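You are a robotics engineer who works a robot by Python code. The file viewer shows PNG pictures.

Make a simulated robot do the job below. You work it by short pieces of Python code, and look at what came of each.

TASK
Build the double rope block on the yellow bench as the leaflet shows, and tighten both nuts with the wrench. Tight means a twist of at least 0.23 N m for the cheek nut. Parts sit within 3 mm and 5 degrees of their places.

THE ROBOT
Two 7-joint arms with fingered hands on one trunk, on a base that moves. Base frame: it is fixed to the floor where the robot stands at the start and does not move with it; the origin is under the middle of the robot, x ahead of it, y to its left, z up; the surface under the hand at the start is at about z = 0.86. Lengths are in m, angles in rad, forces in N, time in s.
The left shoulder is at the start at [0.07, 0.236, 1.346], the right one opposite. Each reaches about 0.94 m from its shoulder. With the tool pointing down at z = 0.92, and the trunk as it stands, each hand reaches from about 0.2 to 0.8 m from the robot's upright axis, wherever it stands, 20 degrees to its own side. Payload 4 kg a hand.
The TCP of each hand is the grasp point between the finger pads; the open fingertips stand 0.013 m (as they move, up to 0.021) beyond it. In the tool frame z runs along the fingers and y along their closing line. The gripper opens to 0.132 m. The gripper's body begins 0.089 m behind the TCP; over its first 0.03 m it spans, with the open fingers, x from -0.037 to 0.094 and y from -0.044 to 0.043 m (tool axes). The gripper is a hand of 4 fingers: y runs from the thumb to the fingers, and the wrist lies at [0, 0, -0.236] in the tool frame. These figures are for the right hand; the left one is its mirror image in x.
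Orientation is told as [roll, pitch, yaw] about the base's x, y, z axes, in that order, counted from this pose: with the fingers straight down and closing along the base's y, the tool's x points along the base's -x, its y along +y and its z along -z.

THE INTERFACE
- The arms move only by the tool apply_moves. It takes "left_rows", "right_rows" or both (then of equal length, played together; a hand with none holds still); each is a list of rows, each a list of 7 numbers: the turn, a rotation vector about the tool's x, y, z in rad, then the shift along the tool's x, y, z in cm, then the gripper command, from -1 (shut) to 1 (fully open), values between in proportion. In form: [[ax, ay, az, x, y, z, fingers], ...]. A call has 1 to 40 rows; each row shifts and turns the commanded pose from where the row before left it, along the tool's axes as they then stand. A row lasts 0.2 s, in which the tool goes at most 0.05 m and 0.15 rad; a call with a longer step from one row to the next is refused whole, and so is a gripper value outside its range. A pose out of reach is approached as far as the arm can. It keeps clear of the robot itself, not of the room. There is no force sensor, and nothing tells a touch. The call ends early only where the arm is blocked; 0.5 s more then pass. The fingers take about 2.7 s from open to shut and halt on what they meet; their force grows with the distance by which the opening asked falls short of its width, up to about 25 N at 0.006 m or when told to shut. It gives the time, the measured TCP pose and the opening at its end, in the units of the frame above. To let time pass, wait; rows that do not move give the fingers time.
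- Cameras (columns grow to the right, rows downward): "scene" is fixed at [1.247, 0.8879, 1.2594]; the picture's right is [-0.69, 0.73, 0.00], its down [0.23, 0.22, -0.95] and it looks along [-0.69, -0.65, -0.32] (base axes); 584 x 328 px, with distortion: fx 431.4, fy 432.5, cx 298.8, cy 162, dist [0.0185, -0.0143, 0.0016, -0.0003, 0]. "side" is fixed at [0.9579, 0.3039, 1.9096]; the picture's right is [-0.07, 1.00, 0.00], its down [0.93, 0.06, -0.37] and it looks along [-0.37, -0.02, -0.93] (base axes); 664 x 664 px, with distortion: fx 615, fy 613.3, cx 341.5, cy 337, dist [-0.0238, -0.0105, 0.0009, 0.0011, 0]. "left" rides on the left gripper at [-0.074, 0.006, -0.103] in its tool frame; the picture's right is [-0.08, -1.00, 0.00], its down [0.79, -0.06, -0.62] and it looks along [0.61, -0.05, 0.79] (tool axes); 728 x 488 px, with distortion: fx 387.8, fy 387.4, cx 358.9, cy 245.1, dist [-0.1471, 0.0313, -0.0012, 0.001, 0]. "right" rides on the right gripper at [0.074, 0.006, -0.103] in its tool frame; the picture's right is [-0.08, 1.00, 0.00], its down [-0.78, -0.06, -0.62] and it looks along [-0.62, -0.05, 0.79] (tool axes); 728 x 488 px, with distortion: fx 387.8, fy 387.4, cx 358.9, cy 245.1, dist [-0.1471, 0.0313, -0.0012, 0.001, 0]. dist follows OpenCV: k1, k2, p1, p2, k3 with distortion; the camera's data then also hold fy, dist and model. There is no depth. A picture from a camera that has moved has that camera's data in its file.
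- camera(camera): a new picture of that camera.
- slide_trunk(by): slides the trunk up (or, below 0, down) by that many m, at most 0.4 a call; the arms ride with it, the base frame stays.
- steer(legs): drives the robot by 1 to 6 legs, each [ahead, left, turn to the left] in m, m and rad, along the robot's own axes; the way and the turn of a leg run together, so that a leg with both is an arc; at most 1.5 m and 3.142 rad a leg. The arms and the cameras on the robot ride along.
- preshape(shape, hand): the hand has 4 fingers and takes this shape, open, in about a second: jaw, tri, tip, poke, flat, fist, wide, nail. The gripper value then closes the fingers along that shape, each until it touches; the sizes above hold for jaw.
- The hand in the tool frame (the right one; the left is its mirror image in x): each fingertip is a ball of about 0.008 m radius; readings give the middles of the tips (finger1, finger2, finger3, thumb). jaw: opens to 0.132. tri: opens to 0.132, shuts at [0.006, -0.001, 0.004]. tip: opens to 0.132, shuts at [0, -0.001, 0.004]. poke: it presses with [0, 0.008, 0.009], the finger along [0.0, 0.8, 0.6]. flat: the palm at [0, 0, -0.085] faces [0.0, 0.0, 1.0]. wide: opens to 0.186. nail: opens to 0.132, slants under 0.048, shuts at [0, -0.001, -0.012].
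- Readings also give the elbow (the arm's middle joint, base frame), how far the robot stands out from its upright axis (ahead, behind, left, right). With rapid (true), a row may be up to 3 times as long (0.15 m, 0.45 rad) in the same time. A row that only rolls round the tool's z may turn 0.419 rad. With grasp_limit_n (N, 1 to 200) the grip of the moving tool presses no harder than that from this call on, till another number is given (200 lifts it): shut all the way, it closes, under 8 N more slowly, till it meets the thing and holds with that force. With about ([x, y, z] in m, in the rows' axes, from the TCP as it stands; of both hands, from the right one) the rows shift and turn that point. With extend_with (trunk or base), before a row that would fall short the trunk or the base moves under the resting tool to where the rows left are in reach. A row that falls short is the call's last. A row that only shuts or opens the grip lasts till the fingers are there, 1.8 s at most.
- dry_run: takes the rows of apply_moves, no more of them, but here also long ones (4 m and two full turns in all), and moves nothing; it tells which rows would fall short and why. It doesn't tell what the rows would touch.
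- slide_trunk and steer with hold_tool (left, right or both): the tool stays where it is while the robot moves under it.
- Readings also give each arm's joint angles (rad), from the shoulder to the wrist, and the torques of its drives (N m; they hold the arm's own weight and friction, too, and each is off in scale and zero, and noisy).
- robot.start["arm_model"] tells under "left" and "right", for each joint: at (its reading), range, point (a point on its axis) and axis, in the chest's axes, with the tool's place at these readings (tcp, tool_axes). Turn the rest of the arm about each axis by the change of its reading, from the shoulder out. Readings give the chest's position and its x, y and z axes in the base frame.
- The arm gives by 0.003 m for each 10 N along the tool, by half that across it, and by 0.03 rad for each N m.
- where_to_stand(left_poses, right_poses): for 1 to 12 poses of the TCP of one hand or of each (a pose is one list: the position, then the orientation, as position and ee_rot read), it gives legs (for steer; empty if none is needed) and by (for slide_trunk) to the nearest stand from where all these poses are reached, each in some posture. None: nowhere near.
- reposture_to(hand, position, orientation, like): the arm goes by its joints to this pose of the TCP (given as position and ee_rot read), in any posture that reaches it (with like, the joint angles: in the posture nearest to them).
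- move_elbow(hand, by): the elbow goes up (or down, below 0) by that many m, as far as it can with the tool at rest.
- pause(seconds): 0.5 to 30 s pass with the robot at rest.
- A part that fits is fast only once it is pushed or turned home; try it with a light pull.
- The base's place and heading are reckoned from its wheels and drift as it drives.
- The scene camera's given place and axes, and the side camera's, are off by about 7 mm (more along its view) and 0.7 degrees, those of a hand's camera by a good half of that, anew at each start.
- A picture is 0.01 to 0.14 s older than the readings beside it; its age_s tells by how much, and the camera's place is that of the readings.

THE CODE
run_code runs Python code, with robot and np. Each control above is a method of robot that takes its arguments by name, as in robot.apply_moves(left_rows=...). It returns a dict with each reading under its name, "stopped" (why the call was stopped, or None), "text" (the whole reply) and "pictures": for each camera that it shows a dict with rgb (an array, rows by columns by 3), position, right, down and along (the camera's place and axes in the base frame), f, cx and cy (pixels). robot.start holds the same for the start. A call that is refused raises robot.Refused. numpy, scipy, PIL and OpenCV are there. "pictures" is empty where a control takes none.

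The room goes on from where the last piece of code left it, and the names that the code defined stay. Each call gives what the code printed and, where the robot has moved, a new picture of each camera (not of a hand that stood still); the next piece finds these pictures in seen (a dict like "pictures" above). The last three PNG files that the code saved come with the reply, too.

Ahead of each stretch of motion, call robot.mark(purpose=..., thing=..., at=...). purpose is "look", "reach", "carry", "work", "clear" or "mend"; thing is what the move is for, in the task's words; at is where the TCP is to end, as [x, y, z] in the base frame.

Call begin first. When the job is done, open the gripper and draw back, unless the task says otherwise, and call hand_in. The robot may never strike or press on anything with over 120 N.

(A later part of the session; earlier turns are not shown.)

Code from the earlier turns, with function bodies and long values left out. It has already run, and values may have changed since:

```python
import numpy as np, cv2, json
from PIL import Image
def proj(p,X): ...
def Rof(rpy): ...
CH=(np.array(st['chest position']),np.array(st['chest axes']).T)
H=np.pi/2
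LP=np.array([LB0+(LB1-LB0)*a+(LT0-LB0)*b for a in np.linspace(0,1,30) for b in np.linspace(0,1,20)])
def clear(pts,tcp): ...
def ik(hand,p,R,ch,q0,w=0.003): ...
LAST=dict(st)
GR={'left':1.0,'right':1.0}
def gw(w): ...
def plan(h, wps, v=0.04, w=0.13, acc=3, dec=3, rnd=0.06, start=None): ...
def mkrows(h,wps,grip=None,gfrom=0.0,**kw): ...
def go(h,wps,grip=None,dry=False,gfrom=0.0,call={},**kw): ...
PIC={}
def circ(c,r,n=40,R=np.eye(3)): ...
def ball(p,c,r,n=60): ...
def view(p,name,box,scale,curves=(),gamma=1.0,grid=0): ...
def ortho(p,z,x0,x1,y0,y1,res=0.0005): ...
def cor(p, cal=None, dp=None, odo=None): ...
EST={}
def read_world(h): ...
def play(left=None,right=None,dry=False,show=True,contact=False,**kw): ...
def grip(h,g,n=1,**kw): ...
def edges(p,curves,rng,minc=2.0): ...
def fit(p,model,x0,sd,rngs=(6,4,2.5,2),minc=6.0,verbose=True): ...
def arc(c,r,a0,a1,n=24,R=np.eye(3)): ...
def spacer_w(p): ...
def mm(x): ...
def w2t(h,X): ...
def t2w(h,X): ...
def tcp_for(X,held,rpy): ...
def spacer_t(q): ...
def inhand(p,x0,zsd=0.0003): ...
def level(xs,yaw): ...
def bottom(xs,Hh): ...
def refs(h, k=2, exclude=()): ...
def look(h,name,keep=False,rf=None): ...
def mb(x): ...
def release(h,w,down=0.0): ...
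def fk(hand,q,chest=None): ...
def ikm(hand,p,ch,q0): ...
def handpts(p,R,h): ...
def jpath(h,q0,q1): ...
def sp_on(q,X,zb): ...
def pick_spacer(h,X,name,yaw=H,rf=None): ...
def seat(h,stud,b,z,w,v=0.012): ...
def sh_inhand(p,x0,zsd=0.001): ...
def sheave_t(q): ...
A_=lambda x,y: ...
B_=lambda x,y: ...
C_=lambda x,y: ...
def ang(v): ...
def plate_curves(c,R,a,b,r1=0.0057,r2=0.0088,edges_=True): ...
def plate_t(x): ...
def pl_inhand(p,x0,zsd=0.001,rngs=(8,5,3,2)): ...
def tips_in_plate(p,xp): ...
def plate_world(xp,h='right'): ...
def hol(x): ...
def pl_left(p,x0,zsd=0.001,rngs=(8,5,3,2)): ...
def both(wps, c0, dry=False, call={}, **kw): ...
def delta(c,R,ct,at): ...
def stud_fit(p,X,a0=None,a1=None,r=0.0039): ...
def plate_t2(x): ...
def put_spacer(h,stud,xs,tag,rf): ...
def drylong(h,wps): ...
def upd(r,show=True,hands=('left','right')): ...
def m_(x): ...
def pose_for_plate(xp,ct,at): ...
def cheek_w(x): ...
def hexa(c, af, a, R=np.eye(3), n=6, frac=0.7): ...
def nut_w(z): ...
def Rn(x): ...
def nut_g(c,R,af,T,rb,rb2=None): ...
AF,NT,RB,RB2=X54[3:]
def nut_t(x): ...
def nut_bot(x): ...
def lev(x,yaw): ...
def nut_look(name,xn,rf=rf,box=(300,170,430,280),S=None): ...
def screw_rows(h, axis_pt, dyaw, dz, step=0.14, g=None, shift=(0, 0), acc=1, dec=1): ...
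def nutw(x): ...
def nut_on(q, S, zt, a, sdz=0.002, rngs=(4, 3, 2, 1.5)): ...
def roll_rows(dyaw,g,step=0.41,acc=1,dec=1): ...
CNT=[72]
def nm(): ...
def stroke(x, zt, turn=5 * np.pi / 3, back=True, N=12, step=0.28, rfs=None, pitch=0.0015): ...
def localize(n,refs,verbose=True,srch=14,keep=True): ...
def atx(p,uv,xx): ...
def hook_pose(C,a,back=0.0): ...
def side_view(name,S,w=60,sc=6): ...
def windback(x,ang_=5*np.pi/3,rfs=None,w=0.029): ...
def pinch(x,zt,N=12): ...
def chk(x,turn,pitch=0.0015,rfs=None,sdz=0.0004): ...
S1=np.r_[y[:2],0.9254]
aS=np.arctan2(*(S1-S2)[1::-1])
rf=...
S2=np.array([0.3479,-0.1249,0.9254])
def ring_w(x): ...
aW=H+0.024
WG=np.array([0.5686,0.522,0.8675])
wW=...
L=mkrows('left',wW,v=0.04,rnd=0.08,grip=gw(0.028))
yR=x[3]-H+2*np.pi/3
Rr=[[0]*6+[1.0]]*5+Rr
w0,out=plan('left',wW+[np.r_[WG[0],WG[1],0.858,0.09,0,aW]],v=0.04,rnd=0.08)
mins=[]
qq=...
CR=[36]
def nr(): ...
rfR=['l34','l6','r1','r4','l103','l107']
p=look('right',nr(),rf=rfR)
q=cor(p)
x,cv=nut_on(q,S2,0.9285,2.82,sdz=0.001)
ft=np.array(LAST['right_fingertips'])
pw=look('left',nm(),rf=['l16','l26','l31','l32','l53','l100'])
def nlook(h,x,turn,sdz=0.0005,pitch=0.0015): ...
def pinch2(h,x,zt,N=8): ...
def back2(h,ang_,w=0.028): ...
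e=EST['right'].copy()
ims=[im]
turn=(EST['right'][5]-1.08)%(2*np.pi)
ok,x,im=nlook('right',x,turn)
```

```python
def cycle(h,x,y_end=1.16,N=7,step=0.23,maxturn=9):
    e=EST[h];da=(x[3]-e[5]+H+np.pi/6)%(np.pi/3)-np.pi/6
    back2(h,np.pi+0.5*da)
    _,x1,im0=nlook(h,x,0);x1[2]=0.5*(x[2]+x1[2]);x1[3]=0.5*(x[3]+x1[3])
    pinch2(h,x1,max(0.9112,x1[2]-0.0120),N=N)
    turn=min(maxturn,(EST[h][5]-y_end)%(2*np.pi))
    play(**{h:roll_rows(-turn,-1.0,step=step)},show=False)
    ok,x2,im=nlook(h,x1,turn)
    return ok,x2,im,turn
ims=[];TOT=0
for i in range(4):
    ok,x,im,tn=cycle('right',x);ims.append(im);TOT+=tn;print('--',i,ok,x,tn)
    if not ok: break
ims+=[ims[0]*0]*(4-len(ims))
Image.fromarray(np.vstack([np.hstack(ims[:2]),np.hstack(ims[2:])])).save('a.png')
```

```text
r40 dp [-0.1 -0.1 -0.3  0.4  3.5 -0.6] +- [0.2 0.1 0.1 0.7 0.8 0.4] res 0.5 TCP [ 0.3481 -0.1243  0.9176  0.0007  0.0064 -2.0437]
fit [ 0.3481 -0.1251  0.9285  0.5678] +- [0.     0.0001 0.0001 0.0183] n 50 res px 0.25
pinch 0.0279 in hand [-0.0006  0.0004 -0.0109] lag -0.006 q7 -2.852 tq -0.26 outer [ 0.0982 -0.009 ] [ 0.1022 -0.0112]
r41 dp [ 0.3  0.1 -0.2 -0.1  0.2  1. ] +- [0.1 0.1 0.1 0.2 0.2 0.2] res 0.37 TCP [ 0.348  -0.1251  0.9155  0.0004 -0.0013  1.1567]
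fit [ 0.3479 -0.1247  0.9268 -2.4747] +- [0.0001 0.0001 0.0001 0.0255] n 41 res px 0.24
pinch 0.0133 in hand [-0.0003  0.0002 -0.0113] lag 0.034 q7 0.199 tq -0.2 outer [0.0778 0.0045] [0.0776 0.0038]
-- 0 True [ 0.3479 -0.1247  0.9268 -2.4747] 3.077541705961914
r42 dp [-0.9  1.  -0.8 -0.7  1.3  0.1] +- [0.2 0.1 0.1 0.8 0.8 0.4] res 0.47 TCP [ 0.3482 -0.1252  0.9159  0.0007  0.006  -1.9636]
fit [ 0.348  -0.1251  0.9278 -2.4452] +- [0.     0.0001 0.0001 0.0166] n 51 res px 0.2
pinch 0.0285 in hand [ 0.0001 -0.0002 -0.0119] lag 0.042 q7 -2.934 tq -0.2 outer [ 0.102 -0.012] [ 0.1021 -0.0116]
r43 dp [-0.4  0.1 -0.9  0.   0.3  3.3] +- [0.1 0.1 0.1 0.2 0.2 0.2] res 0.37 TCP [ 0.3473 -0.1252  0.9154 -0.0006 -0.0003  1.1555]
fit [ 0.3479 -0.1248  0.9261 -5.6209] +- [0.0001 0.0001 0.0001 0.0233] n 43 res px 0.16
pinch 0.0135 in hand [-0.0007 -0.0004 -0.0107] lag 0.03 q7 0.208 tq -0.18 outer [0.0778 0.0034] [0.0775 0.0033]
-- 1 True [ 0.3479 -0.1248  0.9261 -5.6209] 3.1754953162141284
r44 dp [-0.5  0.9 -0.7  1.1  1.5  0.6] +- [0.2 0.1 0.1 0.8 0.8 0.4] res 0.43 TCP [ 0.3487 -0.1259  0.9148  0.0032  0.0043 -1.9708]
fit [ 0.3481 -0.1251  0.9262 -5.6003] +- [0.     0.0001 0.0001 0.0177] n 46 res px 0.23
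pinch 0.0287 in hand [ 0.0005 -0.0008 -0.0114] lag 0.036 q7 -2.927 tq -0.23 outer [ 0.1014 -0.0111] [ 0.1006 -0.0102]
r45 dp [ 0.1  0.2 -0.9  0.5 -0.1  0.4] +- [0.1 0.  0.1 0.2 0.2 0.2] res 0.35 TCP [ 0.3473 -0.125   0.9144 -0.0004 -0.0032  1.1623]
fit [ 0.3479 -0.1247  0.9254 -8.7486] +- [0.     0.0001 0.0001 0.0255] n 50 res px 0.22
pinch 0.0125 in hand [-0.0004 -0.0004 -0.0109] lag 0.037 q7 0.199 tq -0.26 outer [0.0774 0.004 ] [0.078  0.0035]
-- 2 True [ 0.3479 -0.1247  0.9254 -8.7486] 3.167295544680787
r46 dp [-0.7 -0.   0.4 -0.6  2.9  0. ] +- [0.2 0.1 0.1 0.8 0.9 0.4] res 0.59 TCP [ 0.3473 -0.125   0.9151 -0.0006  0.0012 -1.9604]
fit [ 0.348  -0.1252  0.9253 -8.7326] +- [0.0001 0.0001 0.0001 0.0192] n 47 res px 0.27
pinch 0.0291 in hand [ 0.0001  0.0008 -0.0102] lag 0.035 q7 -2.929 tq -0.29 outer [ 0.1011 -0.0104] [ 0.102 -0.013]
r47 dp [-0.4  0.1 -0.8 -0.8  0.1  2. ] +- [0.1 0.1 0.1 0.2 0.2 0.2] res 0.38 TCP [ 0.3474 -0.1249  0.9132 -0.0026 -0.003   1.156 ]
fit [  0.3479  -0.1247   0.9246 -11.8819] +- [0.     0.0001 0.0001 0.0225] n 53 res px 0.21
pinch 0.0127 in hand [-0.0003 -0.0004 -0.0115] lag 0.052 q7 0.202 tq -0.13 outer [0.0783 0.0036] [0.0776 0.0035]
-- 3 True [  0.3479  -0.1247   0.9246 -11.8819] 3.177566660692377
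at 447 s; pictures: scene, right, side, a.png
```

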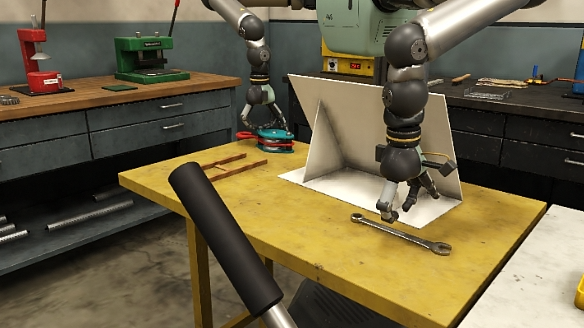

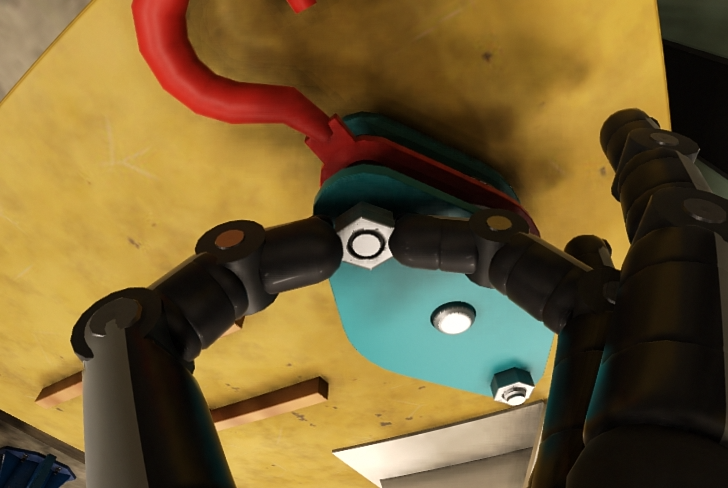

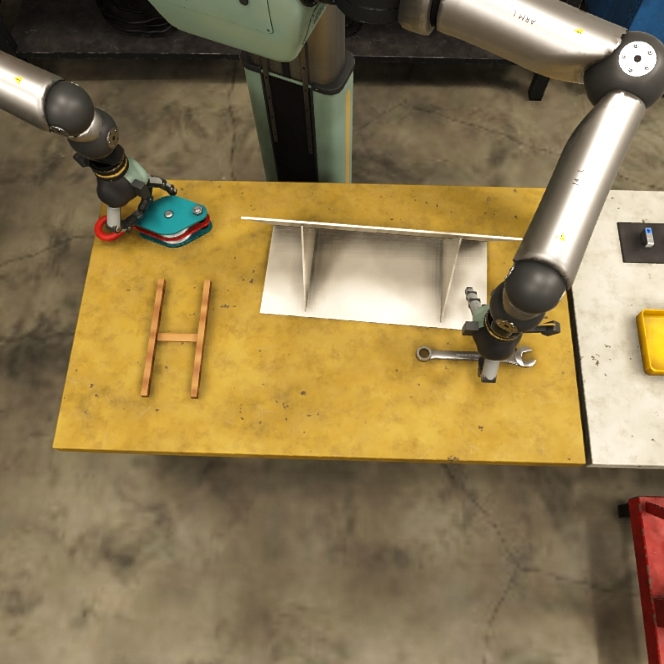

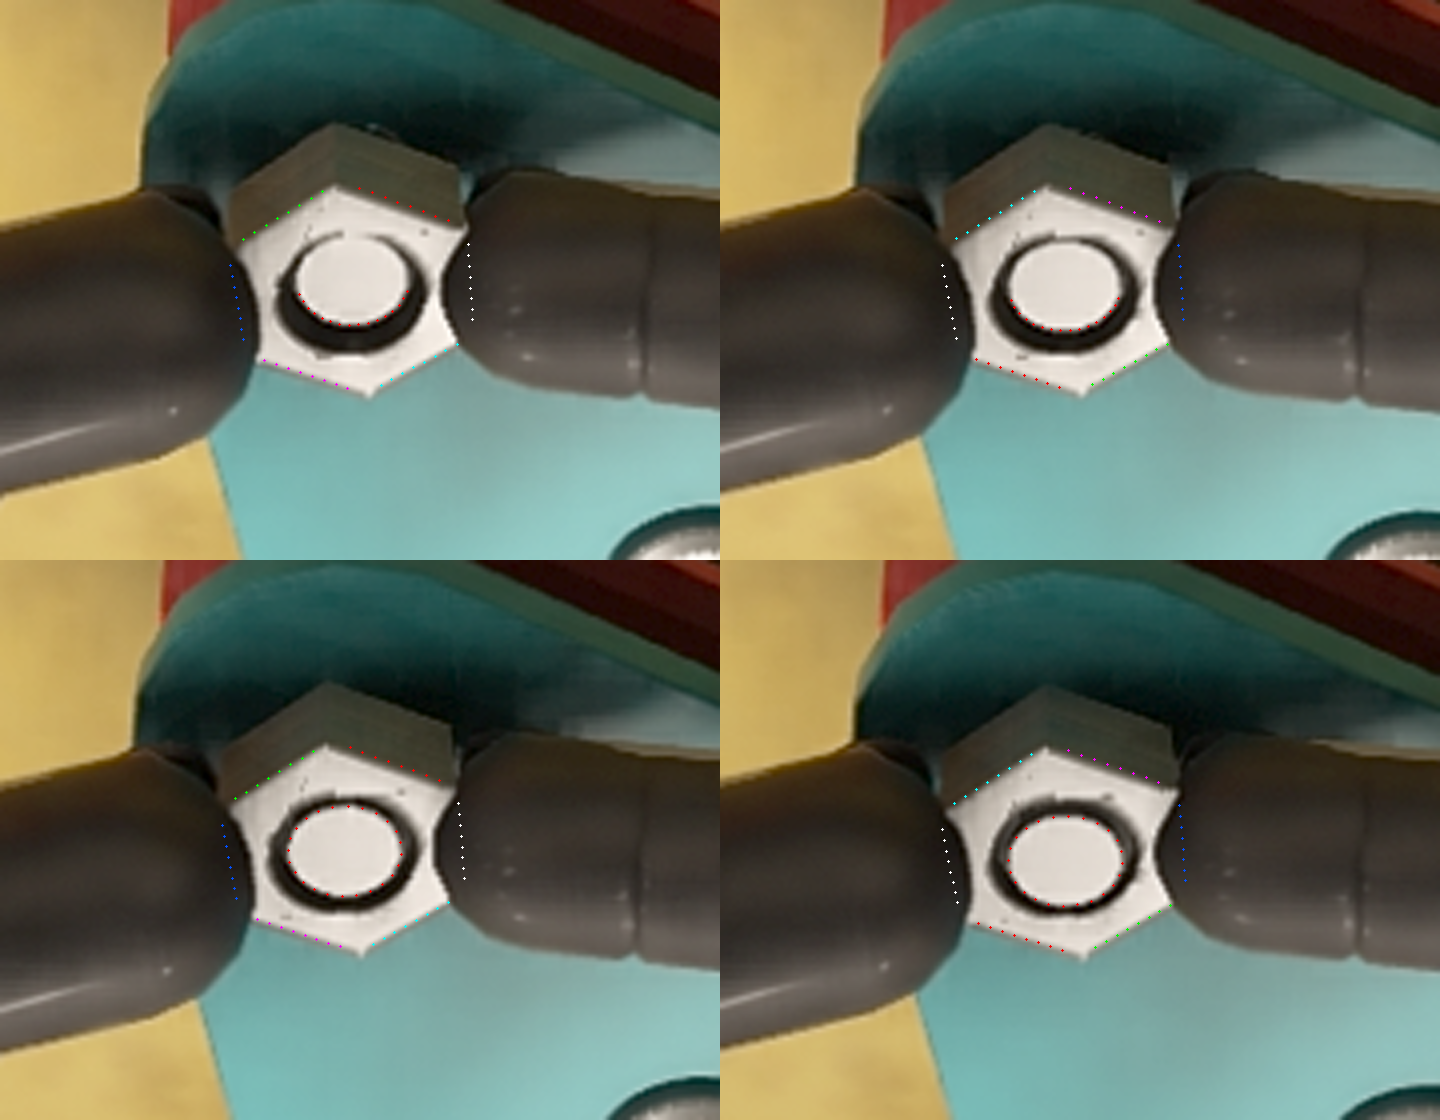

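```python
ims=[]
for i in range(3):
    ok,x,im,tn=cycle('right',x);ims.append(im);TOT+=tn;print('--',i,ok,x,tn)
    if not ok: break
ims+=[ims[0]*0]*(4-len(ims))
Image.fromarray(np.vstack([np.hstack(ims[:2]),np.hstack(ims[2:])])).save('a.png')
```

```text
r48 dp [-0.8  0.4 -0.1 -0.2  3.  -0.1] +- [0.2 0.1 0.1 0.7 0.9 0.4] res 0.53 TCP [ 0.3479 -0.1252  0.9131 -0.0007 -0.0009 -1.9559]
fit [  0.3479  -0.1252   0.9255 -11.8651] +- [0.0001 0.0001 0.0001 0.0189] n 57 res px 0.35
pinch 0.0281 in hand [ 0.0001 -0.     -0.0125] lag 0.039 q7 -2.939 tq -0.24 outer [ 0.1021 -0.011 ] [ 0.1002 -0.0101]
r49 dp [ 0.1  0.3 -0.7 -0.1  0.8  1.6] +- [0.1 0.1 0.1 0.2 0.2 0.2] res 0.4 TCP [ 0.3471 -0.125   0.9128 -0.0012 -0.0006  1.1629]
fit [  0.3478  -0.1248   0.9239 -15.029 ] +- [0.0001 0.0001 0.0001 0.0245] n 47 res px 0.25
pinch 0.013 in hand [-0.0005 -0.0005 -0.0112] lag 0.04 q7 0.194 tq -0.27 outer [0.0786 0.0032] [0.0781 0.0039]
-- 0 True [  0.3478  -0.1248   0.9239 -15.029 ] 3.184572635368734
r50 dp [ 0.1  0.6 -1.1 -0.6  2.2  0.1] +- [0.2 0.1 0.1 0.8 0.8 0.4] res 0.47 TCP [ 0.3481 -0.1247  0.9138 -0.0027 -0.0012 -1.9561]
fit [  0.3483  -0.1243   0.9258 -15.0178] +- [0.     0.0001 0.0001 0.0147] n 46 res px 0.16
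pinch 0.0296 in hand [ 0.0004 -0.0001 -0.012 ] lag 0.028 q7 -2.93 tq -0.22 outer [ 0.1014 -0.0107] [ 0.1033 -0.0119]
r51 dp [-0.1  0.9 -0.8  1.  -1.2 -0.4] +- [0.1 0.1 0.1 0.2 0.2 0.2] res 0.39 TCP [ 0.3479 -0.125   0.9122 -0.0031 -0.0015  1.155 ]
fit [  0.3479  -0.1247   0.9233 -18.0844] +- [0.0001 0.0001 0.0001 0.0297] n 41 res px 0.28
pinch 0.0132 in hand [-0.0003  0.0001 -0.0111] lag 0.134 q7 0.202 tq -0.26 outer [0.0765 0.0038] [0.0781 0.0035]
-- 1 False [  0.3479  -0.1247   0.9233 -18.0844] 3.177533810161491
at 465 s; pictures: scene, side, a.png
```

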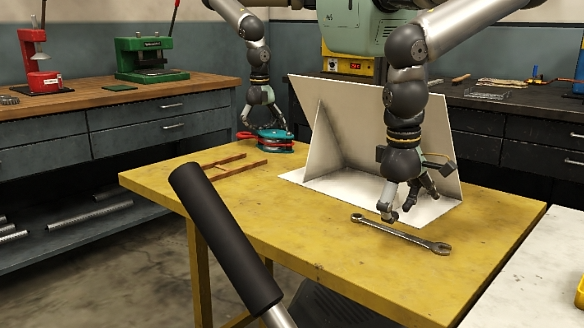

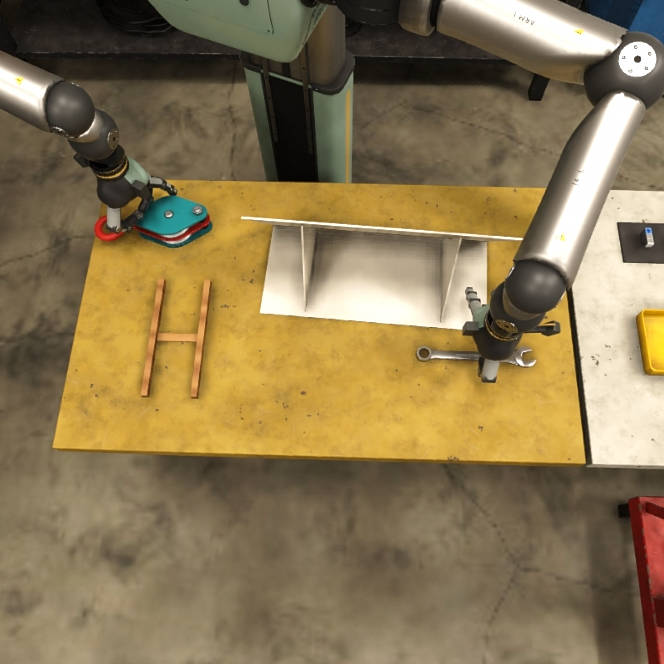

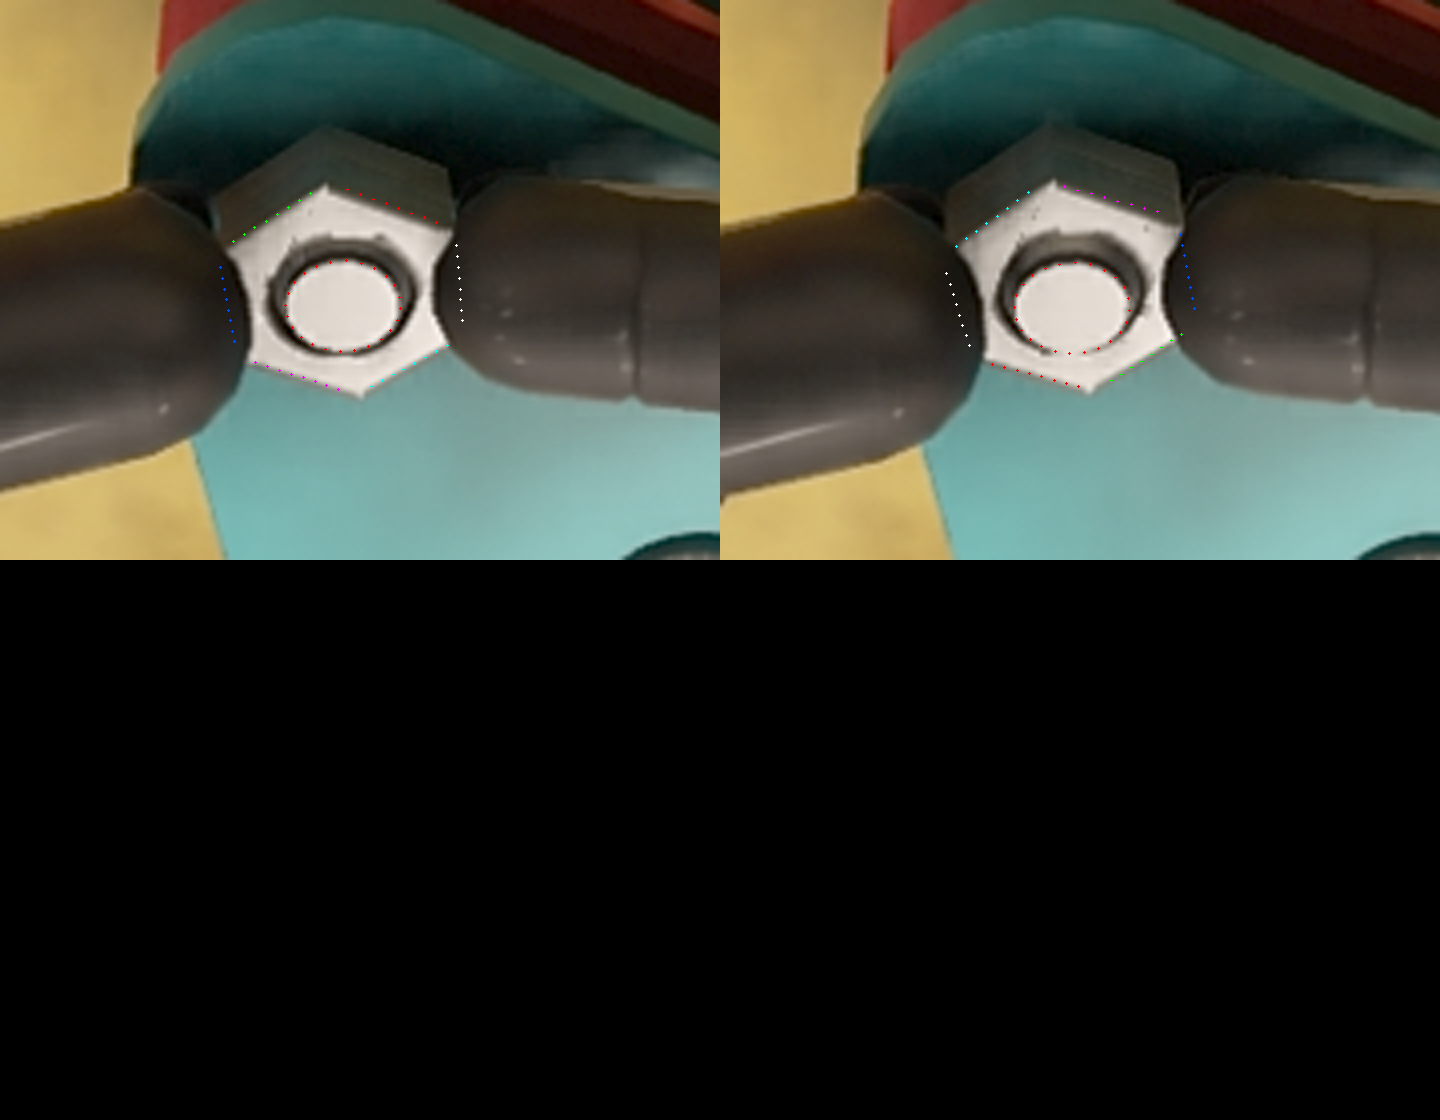

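```python
def nut_on2(q,S,zt,a,yaw,sdz=0.0003,pinched=True):
    best=None
    for da in(0,0.12,0.24):
        def m(x):
            cv=hexa(np.array(x[:3]),AF,x[3],n=9,frac=0.6)
            keep=[k for k in range(6) if not(pinched and abs(np.cos(a+k*np.pi/3-yaw-H))>0.85)]
            return [cv[k] for k in keep]+[circ(np.r_[x[:2],0.9254],0.0041,24)]
        x=fit(q,m,[S[0],S[1],zt,a+da],[.0015,.0015,sdz,.2],rngs=(5,3,2,1.5),minc=3,verbose=False)
        E=edges(q,m(x),1.5,3);sc=sum(((np.abs(((proj(q,c)-e)*n).sum(1))<0.6)&ok).sum() for c,(e,n,ok) in zip(m(x)[:-1],E[:-1]))
        if best is None or sc>best[0]: best=(sc,x,m(x))
    print('nut',best[1],'score',best[0]);return best[1],best[2]
def nlook(h,x,turn,sdz=0.0002,pitch=0.0015):
    p=look(h,nr() if h=='right' else nm(),rf=rfR if h=='right' else rf);q=cor(p);S=np.r_[x[:2],0.9254]
    zt=max(0.9213,x[2]-pitch*turn/2/np.pi)
    y,cv=nut_on2(q,S,zt,x[3]-turn,EST[h][5],sdz=sdz,pinched=GR[h]<-0.95);b=w2t(h,y[:3]);lag=(y[3]-EST[h][5]+H+np.pi/6)%(np.pi/3)-np.pi/6
    y[2]=zt
    ft=np.array(LAST[h+'_fingertips']);g=ft[1,1]-ft[3,1]-0.017
    print('pinch',round(g,4),'in hand',b,'lag',round(lag,3),'q7',LAST[h+'_joint angles'][6],'tq',LAST[h+'_joint torques'][6])
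    ok=abs(g-0.0125)<0.0042 and np.linalg.norm(b[:2])<0.003 and abs(lag)<0.13
    return ok,y,view(q,None,(280,170,460,310),4,gamma=0.65,curves=cv)
x=np.array([0.3479,-0.1247,0.9231,-18.178]);ims=[]
ok,x,im,tn=cycle('right',x);ims.append(im);print('--',ok,x,tn)
if ok:
    ok,x,im,tn=cycle('right',x,maxturn=2.0);ims.append(im);print('--',ok,x,tn)
Image.fromarray(np.hstack(ims)).save('a.png');print(EST['right'])
```

```text
r52 dp [ 0.   0.6 -0.1  0.7  1.1 -1.4] +- [0.2 0.1 0.1 0.8 0.8 0.4] res 0.48 TCP [ 0.3479 -0.1245  0.912   0.0018  0.0022 -1.9572]
nut [  0.3483  -0.1242   0.9248 -18.1463] score 44
pinch 0.0291 in hand [ 0.0005  0.0003 -0.0127] lag 0.042 q7 -2.934 tq -0.19
r53 dp [-0.3  0.  -0.4  0.6  0.5  0.6] +- [0.1 0.  0.  0.2 0.2 0.2] res 0.38 TCP [ 0.3471 -0.1249  0.9116  0.     -0.0057  1.1547]
nut [  0.3478  -0.1246   0.9223 -21.3329] score 22
pinch 0.0131 in hand [-0.0006 -0.0005 -0.0108] lag 0.027 q7 0.194 tq -0.23
-- True [  0.3478  -0.1246   0.9223 -21.3329] 3.180695779982573
r54 dp [-0.7 -0.4 -0.8  1.   1.7 -1.8] +- [0.2 0.1 0.1 0.8 0.9 0.4] res 0.53 TCP [ 0.3482 -0.125   0.9115  0.001  -0.     -1.9657]
nut [  0.3484  -0.1242   0.924  -21.3121] score 52
pinch 0.0287 in hand [ 0.0009 -0.0001 -0.0125] lag 0.027 q7 -2.923 tq -0.25
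r55 dp [ 0.3 -0.1 -0.2  1.2 -1.5  1.8] +- [0.1 0.  0.1 0.2 0.3 0.2] res 0.54 TCP [ 0.348  -0.1255  0.9121 -0.0047  0.0019  2.3191]
nut [  0.3477  -0.1245   0.9218 -23.2767] score 29
pinch 0.0113 in hand [-0.001  -0.0005 -0.0097] lag 0.061 q7 -0.958 tq -0.36
-- True [  0.3477  -0.1245   0.9219 -23.2767] 2.0
[ 0.348  -0.1255  0.9121 -0.0047  0.0019  2.3191]
at 481 s; pictures: scene, right, side, a.png
```

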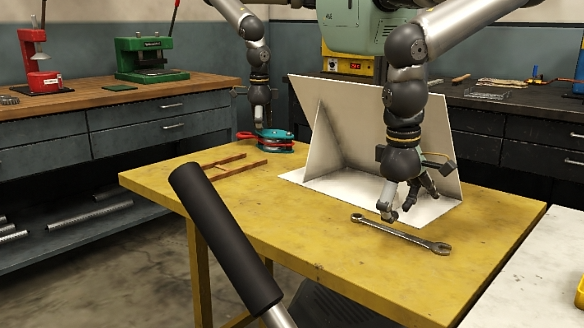

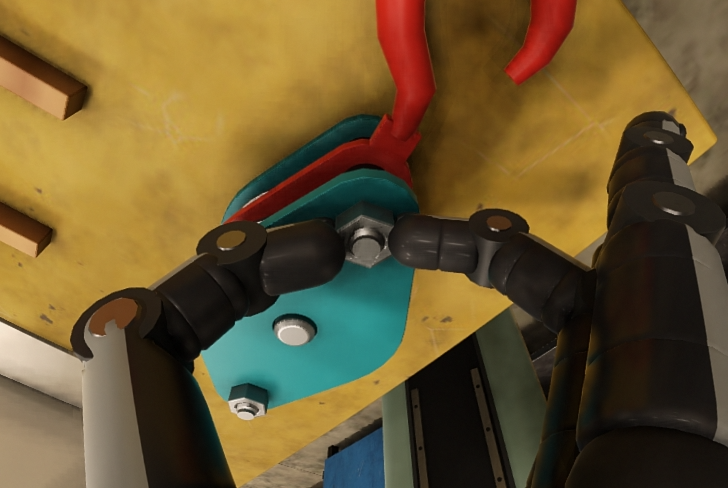

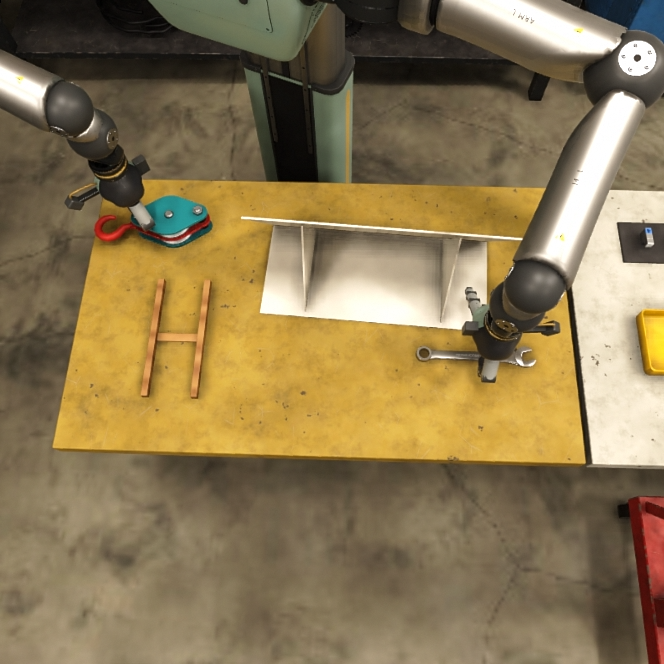

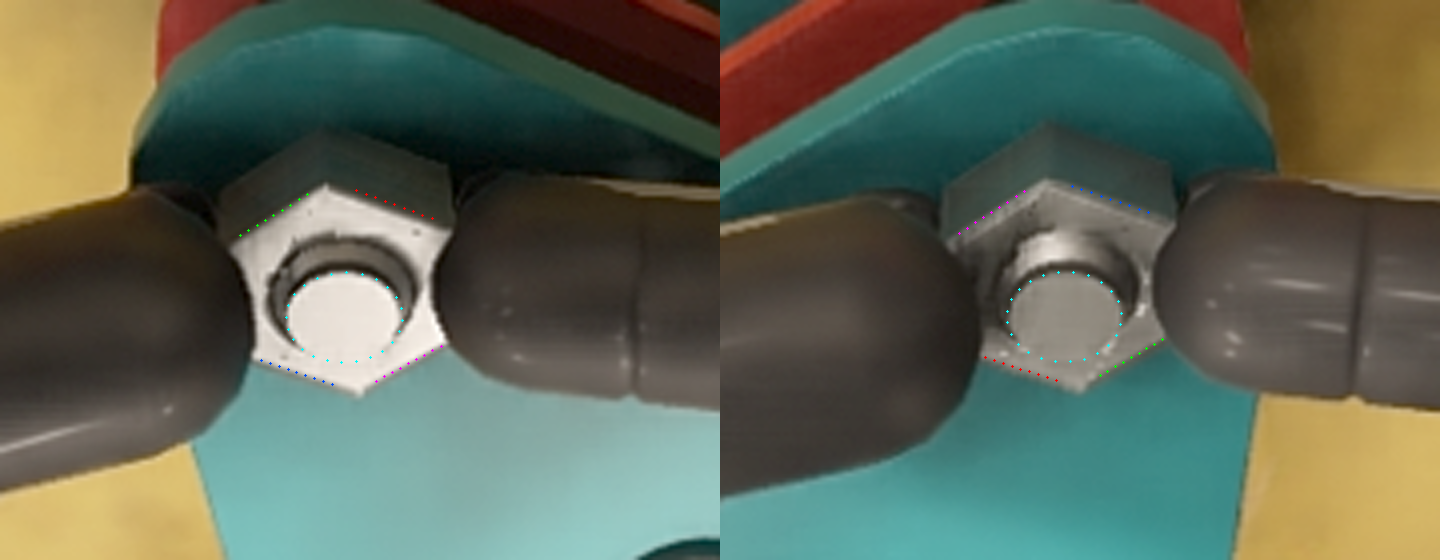

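```python
def block_ang(h,S,a):
    q=cor(PIC['r%d'%CR[0]] if h=='right' else PIC['l%d'%CNT[0]]);A=np.r_[S[:2]+0.0561*np.array([np.cos(a),np.sin(a)]),0.9164]
    u=proj(q,A)
    if not(20<u[0]<700 and 20<u[1]<430): return None
    y=fit(q,lambda x:[circ(np.r_[x[:2],0.9164],0.0060,30)],A[:2],[.003,.003],rngs=(8,5,3,2),verbose=False)
    return np.arctan2(*(y-S[:2])[::-1])
print(block_ang('right',x,aS));a_ref=block_ang('right',x,aS)
ims=[]
for k in range(3):
    play(right=roll_rows(-0.385,-1.0,step=0.16,acc=0,dec=1),show=False)
    a0=x[3];ok,x,im=nlook('right',x,0.385);ims.append(im);ab=block_ang('right',x,aS);print('-- nut turned',round(a0-x[3],3),'block',ab)
    if not ok or (ab is not None and abs(ab-a_ref)>0.03): break
ims+=[ims[0]*0]*(4-len(ims))
Image.fromarray(np.vstack([np.hstack(ims[:2]),np.hstack(ims[2:])])).save('a.png');print(ok,EST['right'])
```

```text
1.7383349683323919
r56 dp [-0.1 -0.1 -0.5  0.2 -0.9  1.6] +- [0.1 0.  0.  0.1 0.1 0.1] res 0.47 TCP [ 0.3475 -0.1252  0.912  -0.0032 -0.0008  1.9335]
nut [  0.3478  -0.1245   0.9219 -23.6828] score 27
pinch 0.0113 in hand [-0.0006 -0.0006 -0.0099] lag 0.04 q7 -0.574 tq -0.28
-- nut turned 0.406 block 1.7375454026494623
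r57 dp [ 0.3  0.7 -0.  -1.5 -0.6  1.5] +- [0.  0.  0.  0.1 0.  0.1] res 0.46 TCP [ 0.3472 -0.1251  0.9119 -0.0059 -0.0032  1.5507]
nut [  0.3477  -0.1245   0.9217 -24.0509] score 26
pinch 0.0119 in hand [-0.0007 -0.0006 -0.0098] lag 0.055 q7 -0.195 tq -0.27
-- nut turned 0.368 block 1.7330578274361854
r58 dp [ 0.6  0.  -0.1 -1.   0.4  4. ] +- [0.1 0.1 0.1 0.2 0.2 0.2] res 0.39 TCP [ 0.3471 -0.1247  0.9117  0.0022 -0.0036  1.1645]
nut [  0.3479  -0.1245   0.9216 -24.4444] score 20
pinch 0.0131 in hand [-0.0005 -0.0006 -0.0098] lag 0.047 q7 0.183 tq -0.33
-- nut turned 0.393 block 1.73460483924038
True [ 0.3471 -0.1247  0.9117  0.0022 -0.0036  1.1645]
at 484 s; pictures: scene, right, side, a.png
```

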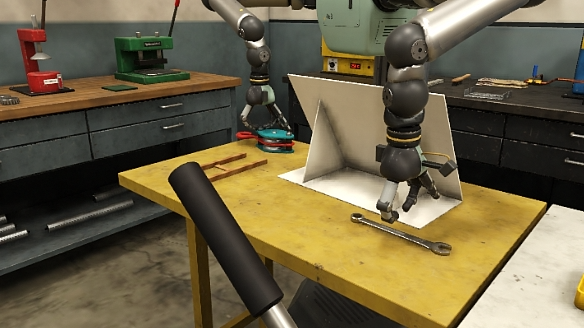

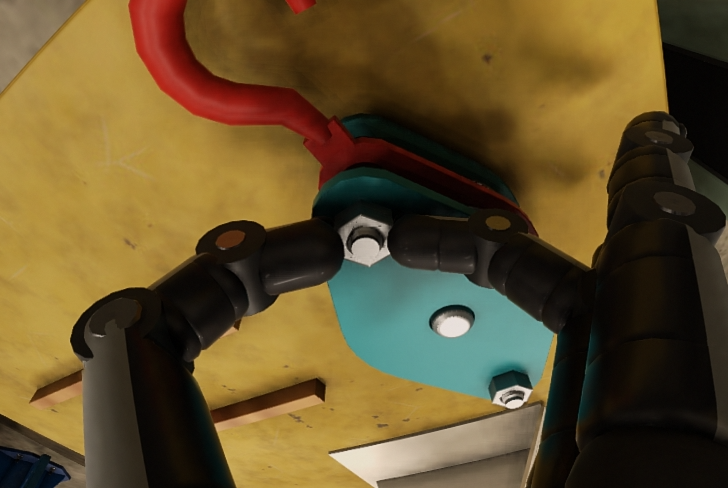

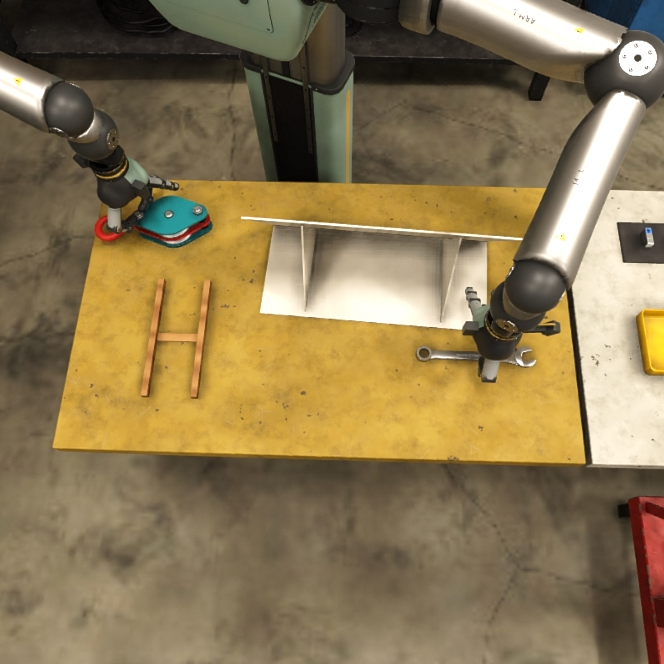

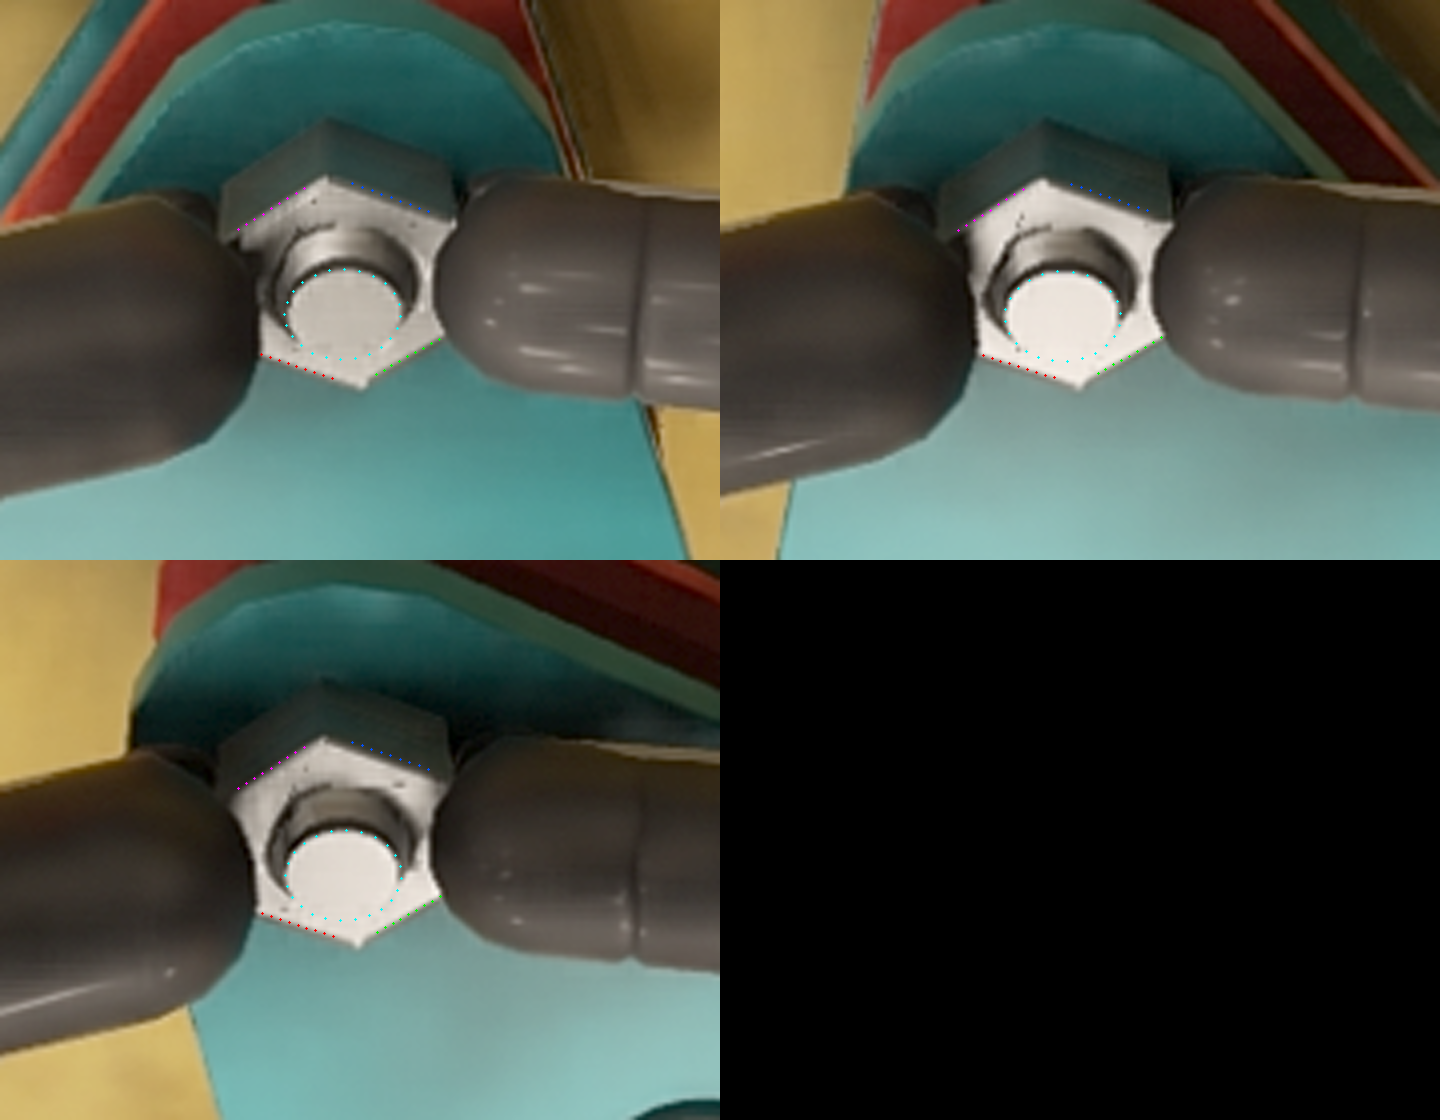

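```python
back2('right',np.pi)
_,x1,im0=nlook('right',x,0);x1[3]=0.5*(x[3]+x1[3]);x1[:2]=0.5*(x[:2]+x1[:2]);x=x1
pinch2('right',x,0.9110,N=7)
ims=[]
for k in range(8):
    play(right=roll_rows(-0.36,-1.0,step=0.16,acc=0,dec=1),show=False)
    a0=x[3];ok,x,im=nlook('right',x,0.36);ims.append(im);ab=block_ang('right',x,aS);print('-- nut turned',round(a0-x[3],3),'block',ab)
    if not ok or (ab is not None and abs(ab-a_ref)>0.03): break
ims=ims[-4:];ims+=[ims[0]*0]*(4-len(ims))
Image.fromarray(np.vstack([np.hstack(ims[:2]),np.hstack(ims[2:])])).save('a.png');print(ok,EST['right'])
```

```text
r59 dp [-0.2  0.  -0.2  2.   2.9 -0.4] +- [0.2 0.1 0.1 0.8 0.8 0.4] res 0.52 TCP [ 0.3483 -0.1237  0.9118  0.0022 -0.0003 -1.9722]
nut [  0.3484  -0.124    0.9233 -24.4474] score 44
pinch 0.0284 in hand [-0.0003  0.0003 -0.0116] lag 0.04 q7 -2.918 tq -0.17
r60 dp [-0.2 -0.  -1.  -0.4  0.8  1.2] +- [0.2 0.2 0.1 0.8 1.  0.6] res 0.34 TCP [ 0.3486 -0.124   0.9116 -0.0008 -0.0008 -2.3042]
nut [  0.3485  -0.1241   0.923  -24.7475] score 19
pinch 0.0132 in hand [-0.0001 -0.     -0.0114] lag 0.071 q7 -2.595 tq -0.17
-- nut turned 0.302 block 1.7152189097436248
r61 dp [-0.4  1.5 -1.1 -0.9  2.4 -0.3] +- [0.3 0.2 0.2 0.7 1.4 0.6] res 0.45 TCP [ 0.3485 -0.1245  0.9118 -0.0046  0.0015 -2.6673]
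nut [  0.3479  -0.1246   0.9216 -25.1296] score 18
pinch 0.0132 in hand [-0.0006 -0.0002 -0.0098] lag 0.052 q7 -2.248 tq -0.19
-- nut turned 0.382 block 1.7409334554648148
r62 dp [-0.1  0.7 -1.3 -0.2  0.6  2.4] +- [0.3 0.3 0.2 0.8 1.1 0.9] res 0.84 TCP [ 0.3487 -0.125   0.9117 -0.0018  0.0033 -3.0321]
nut [  0.3488  -0.1245   0.9232 -25.4623] score 21
pinch 0.0125 in hand [ 0.0003 -0.0005 -0.0115] lag 0.085 q7 -1.883 tq -0.21
-- nut turned 0.333 block 1.7102525889341162
r63 dp [-0.1 -0.3  0.2  0.1  0.   0.8] +- [0.1 0.1 0.1 0.3 0.6 0.3] res 0.67 TCP [ 0.3483 -0.1255  0.9118  0.0021  0.0046  2.8956]
nut [  0.3486  -0.1247   0.9231 -25.8802] score 22
pinch 0.0133 in hand [ 0.0002 -0.0008 -0.0114] lag 0.022 q7 -1.529 tq -0.14
-- nut turned 0.418 block 1.764905926340114
r64 dp [ 0.6  0.3 -0.4 -0.7  0.2  3.9] +- [0.1 0.  0.1 0.1 0.3 0.1] res 0.63 TCP [ 0.3477 -0.1256  0.9117 -0.0014  0.0046  2.5336]
nut [  0.3475  -0.1246   0.921  -26.1993] score 35
pinch 0.0137 in hand [-0.0007 -0.0008 -0.0092] lag 0.065 q7 -1.164 tq -0.11
-- nut turned 0.319 block 1.7371616924716804
r65 dp [ 0.3  0.   0.4 -1.  -0.1  1.2] +- [0.1 0.  0.  0.1 0.2 0.1] res 0.53 TCP [ 0.3476 -0.1256  0.9119 -0.0028  0.0012  2.1751]
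nut [  0.3478  -0.1244   0.9213 -26.5276] score 31
pinch 0.0137 in hand [-0.0008 -0.0009 -0.0094] lag 0.095 q7 -0.81 tq -0.26
-- nut turned 0.328 block 1.7388573465795758
r66 dp [-0.3 -0.9 -0.6  1.5 -0.6  0.6] +- [0.  0.  0.  0.1 0.1 0.1] res 0.43 TCP [ 0.3471 -0.1247  0.912  -0.0041  0.0006  1.8149]
nut [  0.3477  -0.1244   0.9211 -26.7389] score 19
pinch 0.0142 in hand [-0.0001 -0.0007 -0.0091] lag 0.244 q7 -0.45 tq -0.2
-- nut turned 0.211 block 1.7349821848222167
False [ 0.3471 -0.1247  0.912  -0.0041  0.0006  1.8149]
at 496 s; pictures: scene, right, side, a.png
```

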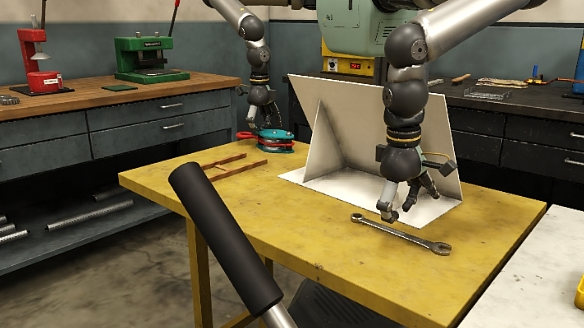

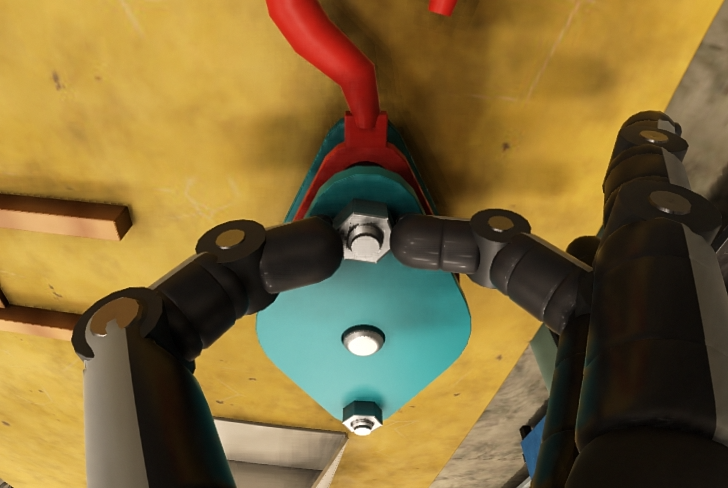

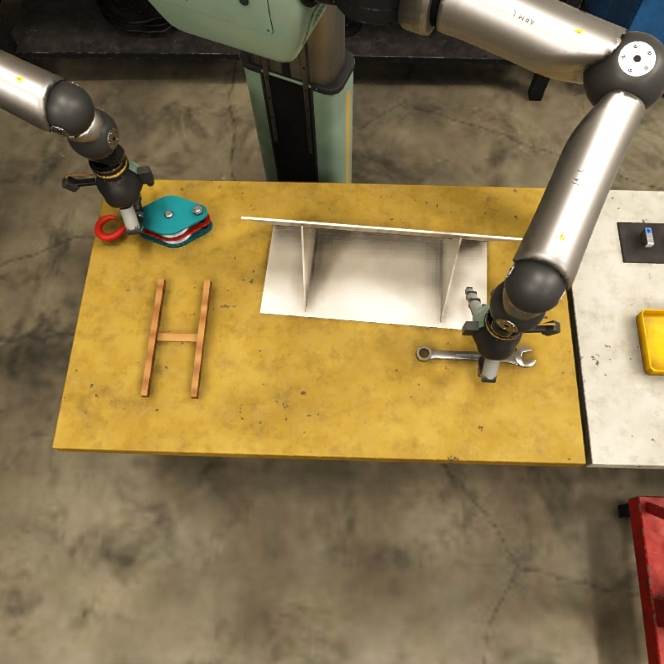

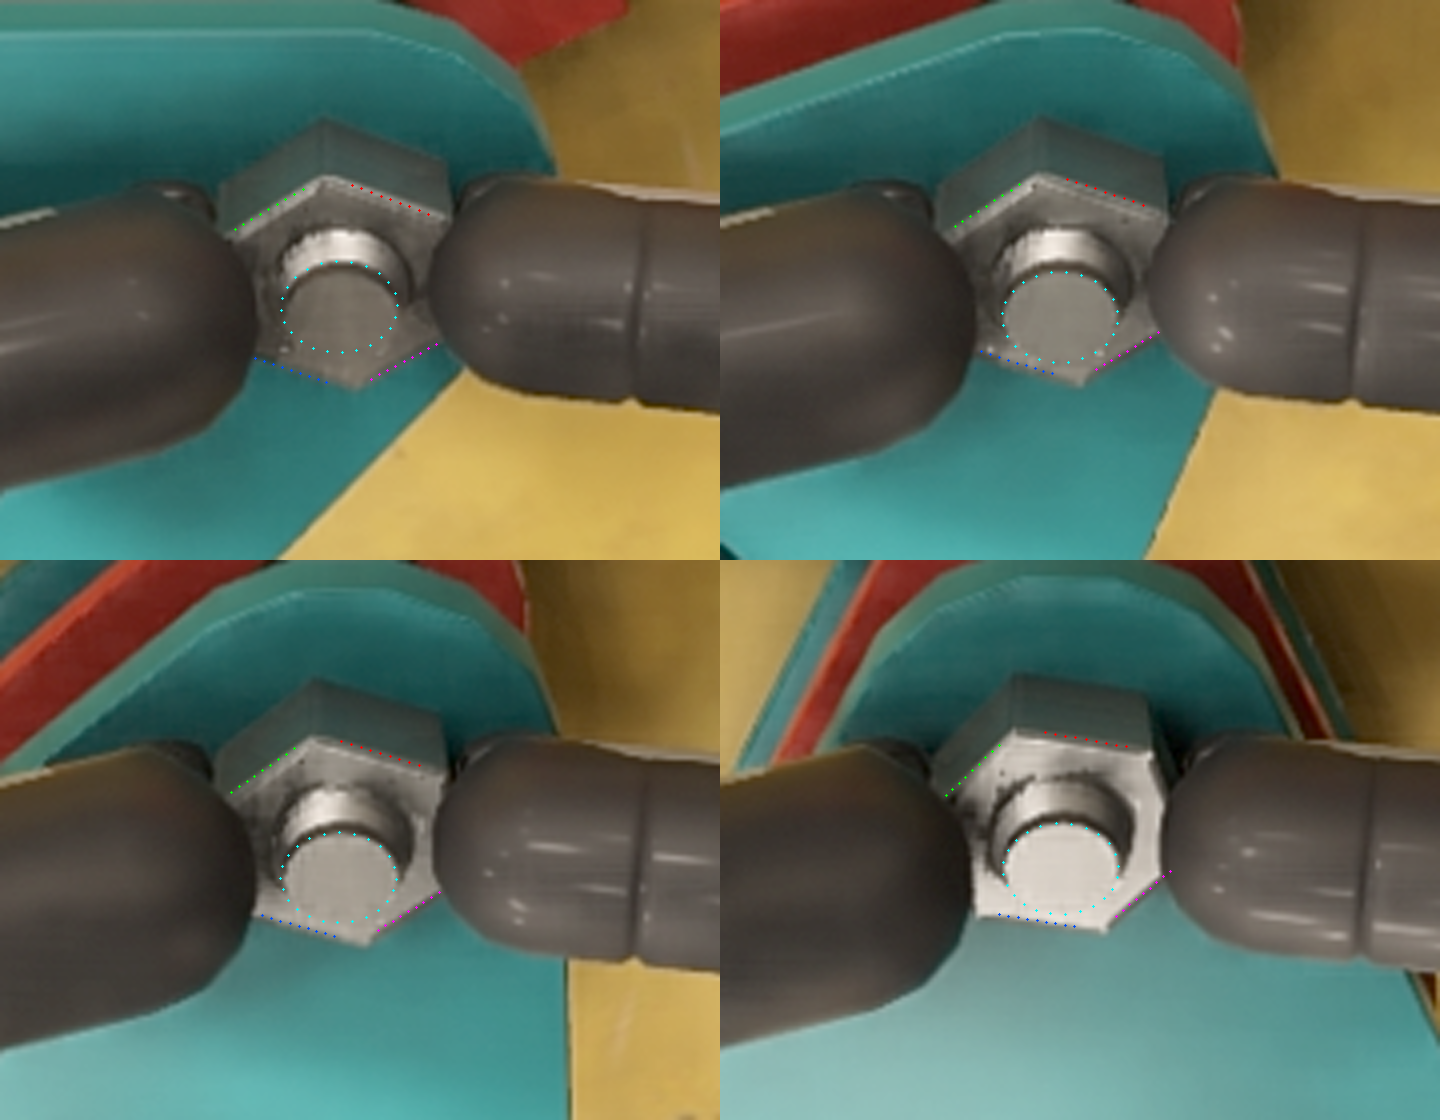

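```python
robot.mark(purpose='clear',thing='second cheek nut',at=[0.352,-0.15,0.955])
play(right=[[0]*6+[gw(0.03)]],show=False)
e=EST['right'].copy()
go('right',[np.r_[e[:2],0.935,0,0,e[5]],np.r_[0.356,-0.165,0.958,0,-0.2,1.75]],v=0.014,rnd=0.012,acc=1,dec=1)
upd(robot.preshape(shape='jaw',hand='right'),hands=('right',));GR['right']=1.0
p=look('right',nr(),rf=rfR);q=cor(p)
N2,cv2_=nut_on2(q,S2,0.9211,0.42,0,sdz=0.0003,pinched=False)
N1n,cv1_=nut_on2(q,S1,0.9211,0.50,0,sdz=0.0003,pinched=False)
view(q,'a.png',(260,80,470,440),3,curves=cv2_+cv1_,gamma=0.7)
aS=np.arctan2(*(N1n-N2)[1::-1]);ub=np.array([np.cos(aS),np.sin(aS),0]);HK=np.r_[N2[:2],0.8867]-0.0687*ub;print(aS,HK)
ims=[]
for n in('r37','l103',p['name']):
    im=ortho(cor(PIC[n]),0.8867,HK[0]-0.04,HK[0]+0.04,HK[1]-0.04,HK[1]+0.05,0.000125)[:640,:720].copy()
    cv2.circle(im,(320,320),4,(0,0,255),-1);cv2.circle(im,(320,320),224,(0,0,255),1)
    cv2.line(im,(int(320+300*ub[0]),int(320-300*ub[1])),(int(320-300*ub[0]),int(320+300*ub[1])),(0,0,255),1);ims.append(im)
Image.fromarray(np.hstack(ims)).save('b.png')
```

```text
right [0.3544, -0.1654, 0.9592] [-0.001, -0.205, 1.742] gap 0.0296 q [1.672, 0.822, -1.993, 2.241, -1.093, -0.031, -0.716] clr 0.244
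t 499.6 chest z 1.3459
 read-plan [-0.4  0.4  1.2 -1.  -5.  -5.4]
right [0.3539, -0.1655, 0.9591] [-0.003, -0.205, 1.744] gap 0.1305 q [1.67, 0.822, -1.993, 2.241, -1.093, -0.031, -0.716] clr 0.244
t 500.5 chest z 1.3459
r67 dp [ 0.2  0.3 -0.6 -1.1  0.3  0.6] +- [0.  0.  0.  0.  0.  0.1] res 0.59 TCP [ 0.3559 -0.1651  0.9581 -0.0027 -0.2034  1.7478]
nut [ 0.3479 -0.1241  0.9213  0.5059] score 45
nut [ 0.3291 -0.0133  0.9214  0.5846] score 44
1.7385977250088969 [ 0.3594 -0.1918  0.8867]
at 500 s; pictures: scene, right, side, a.png
```

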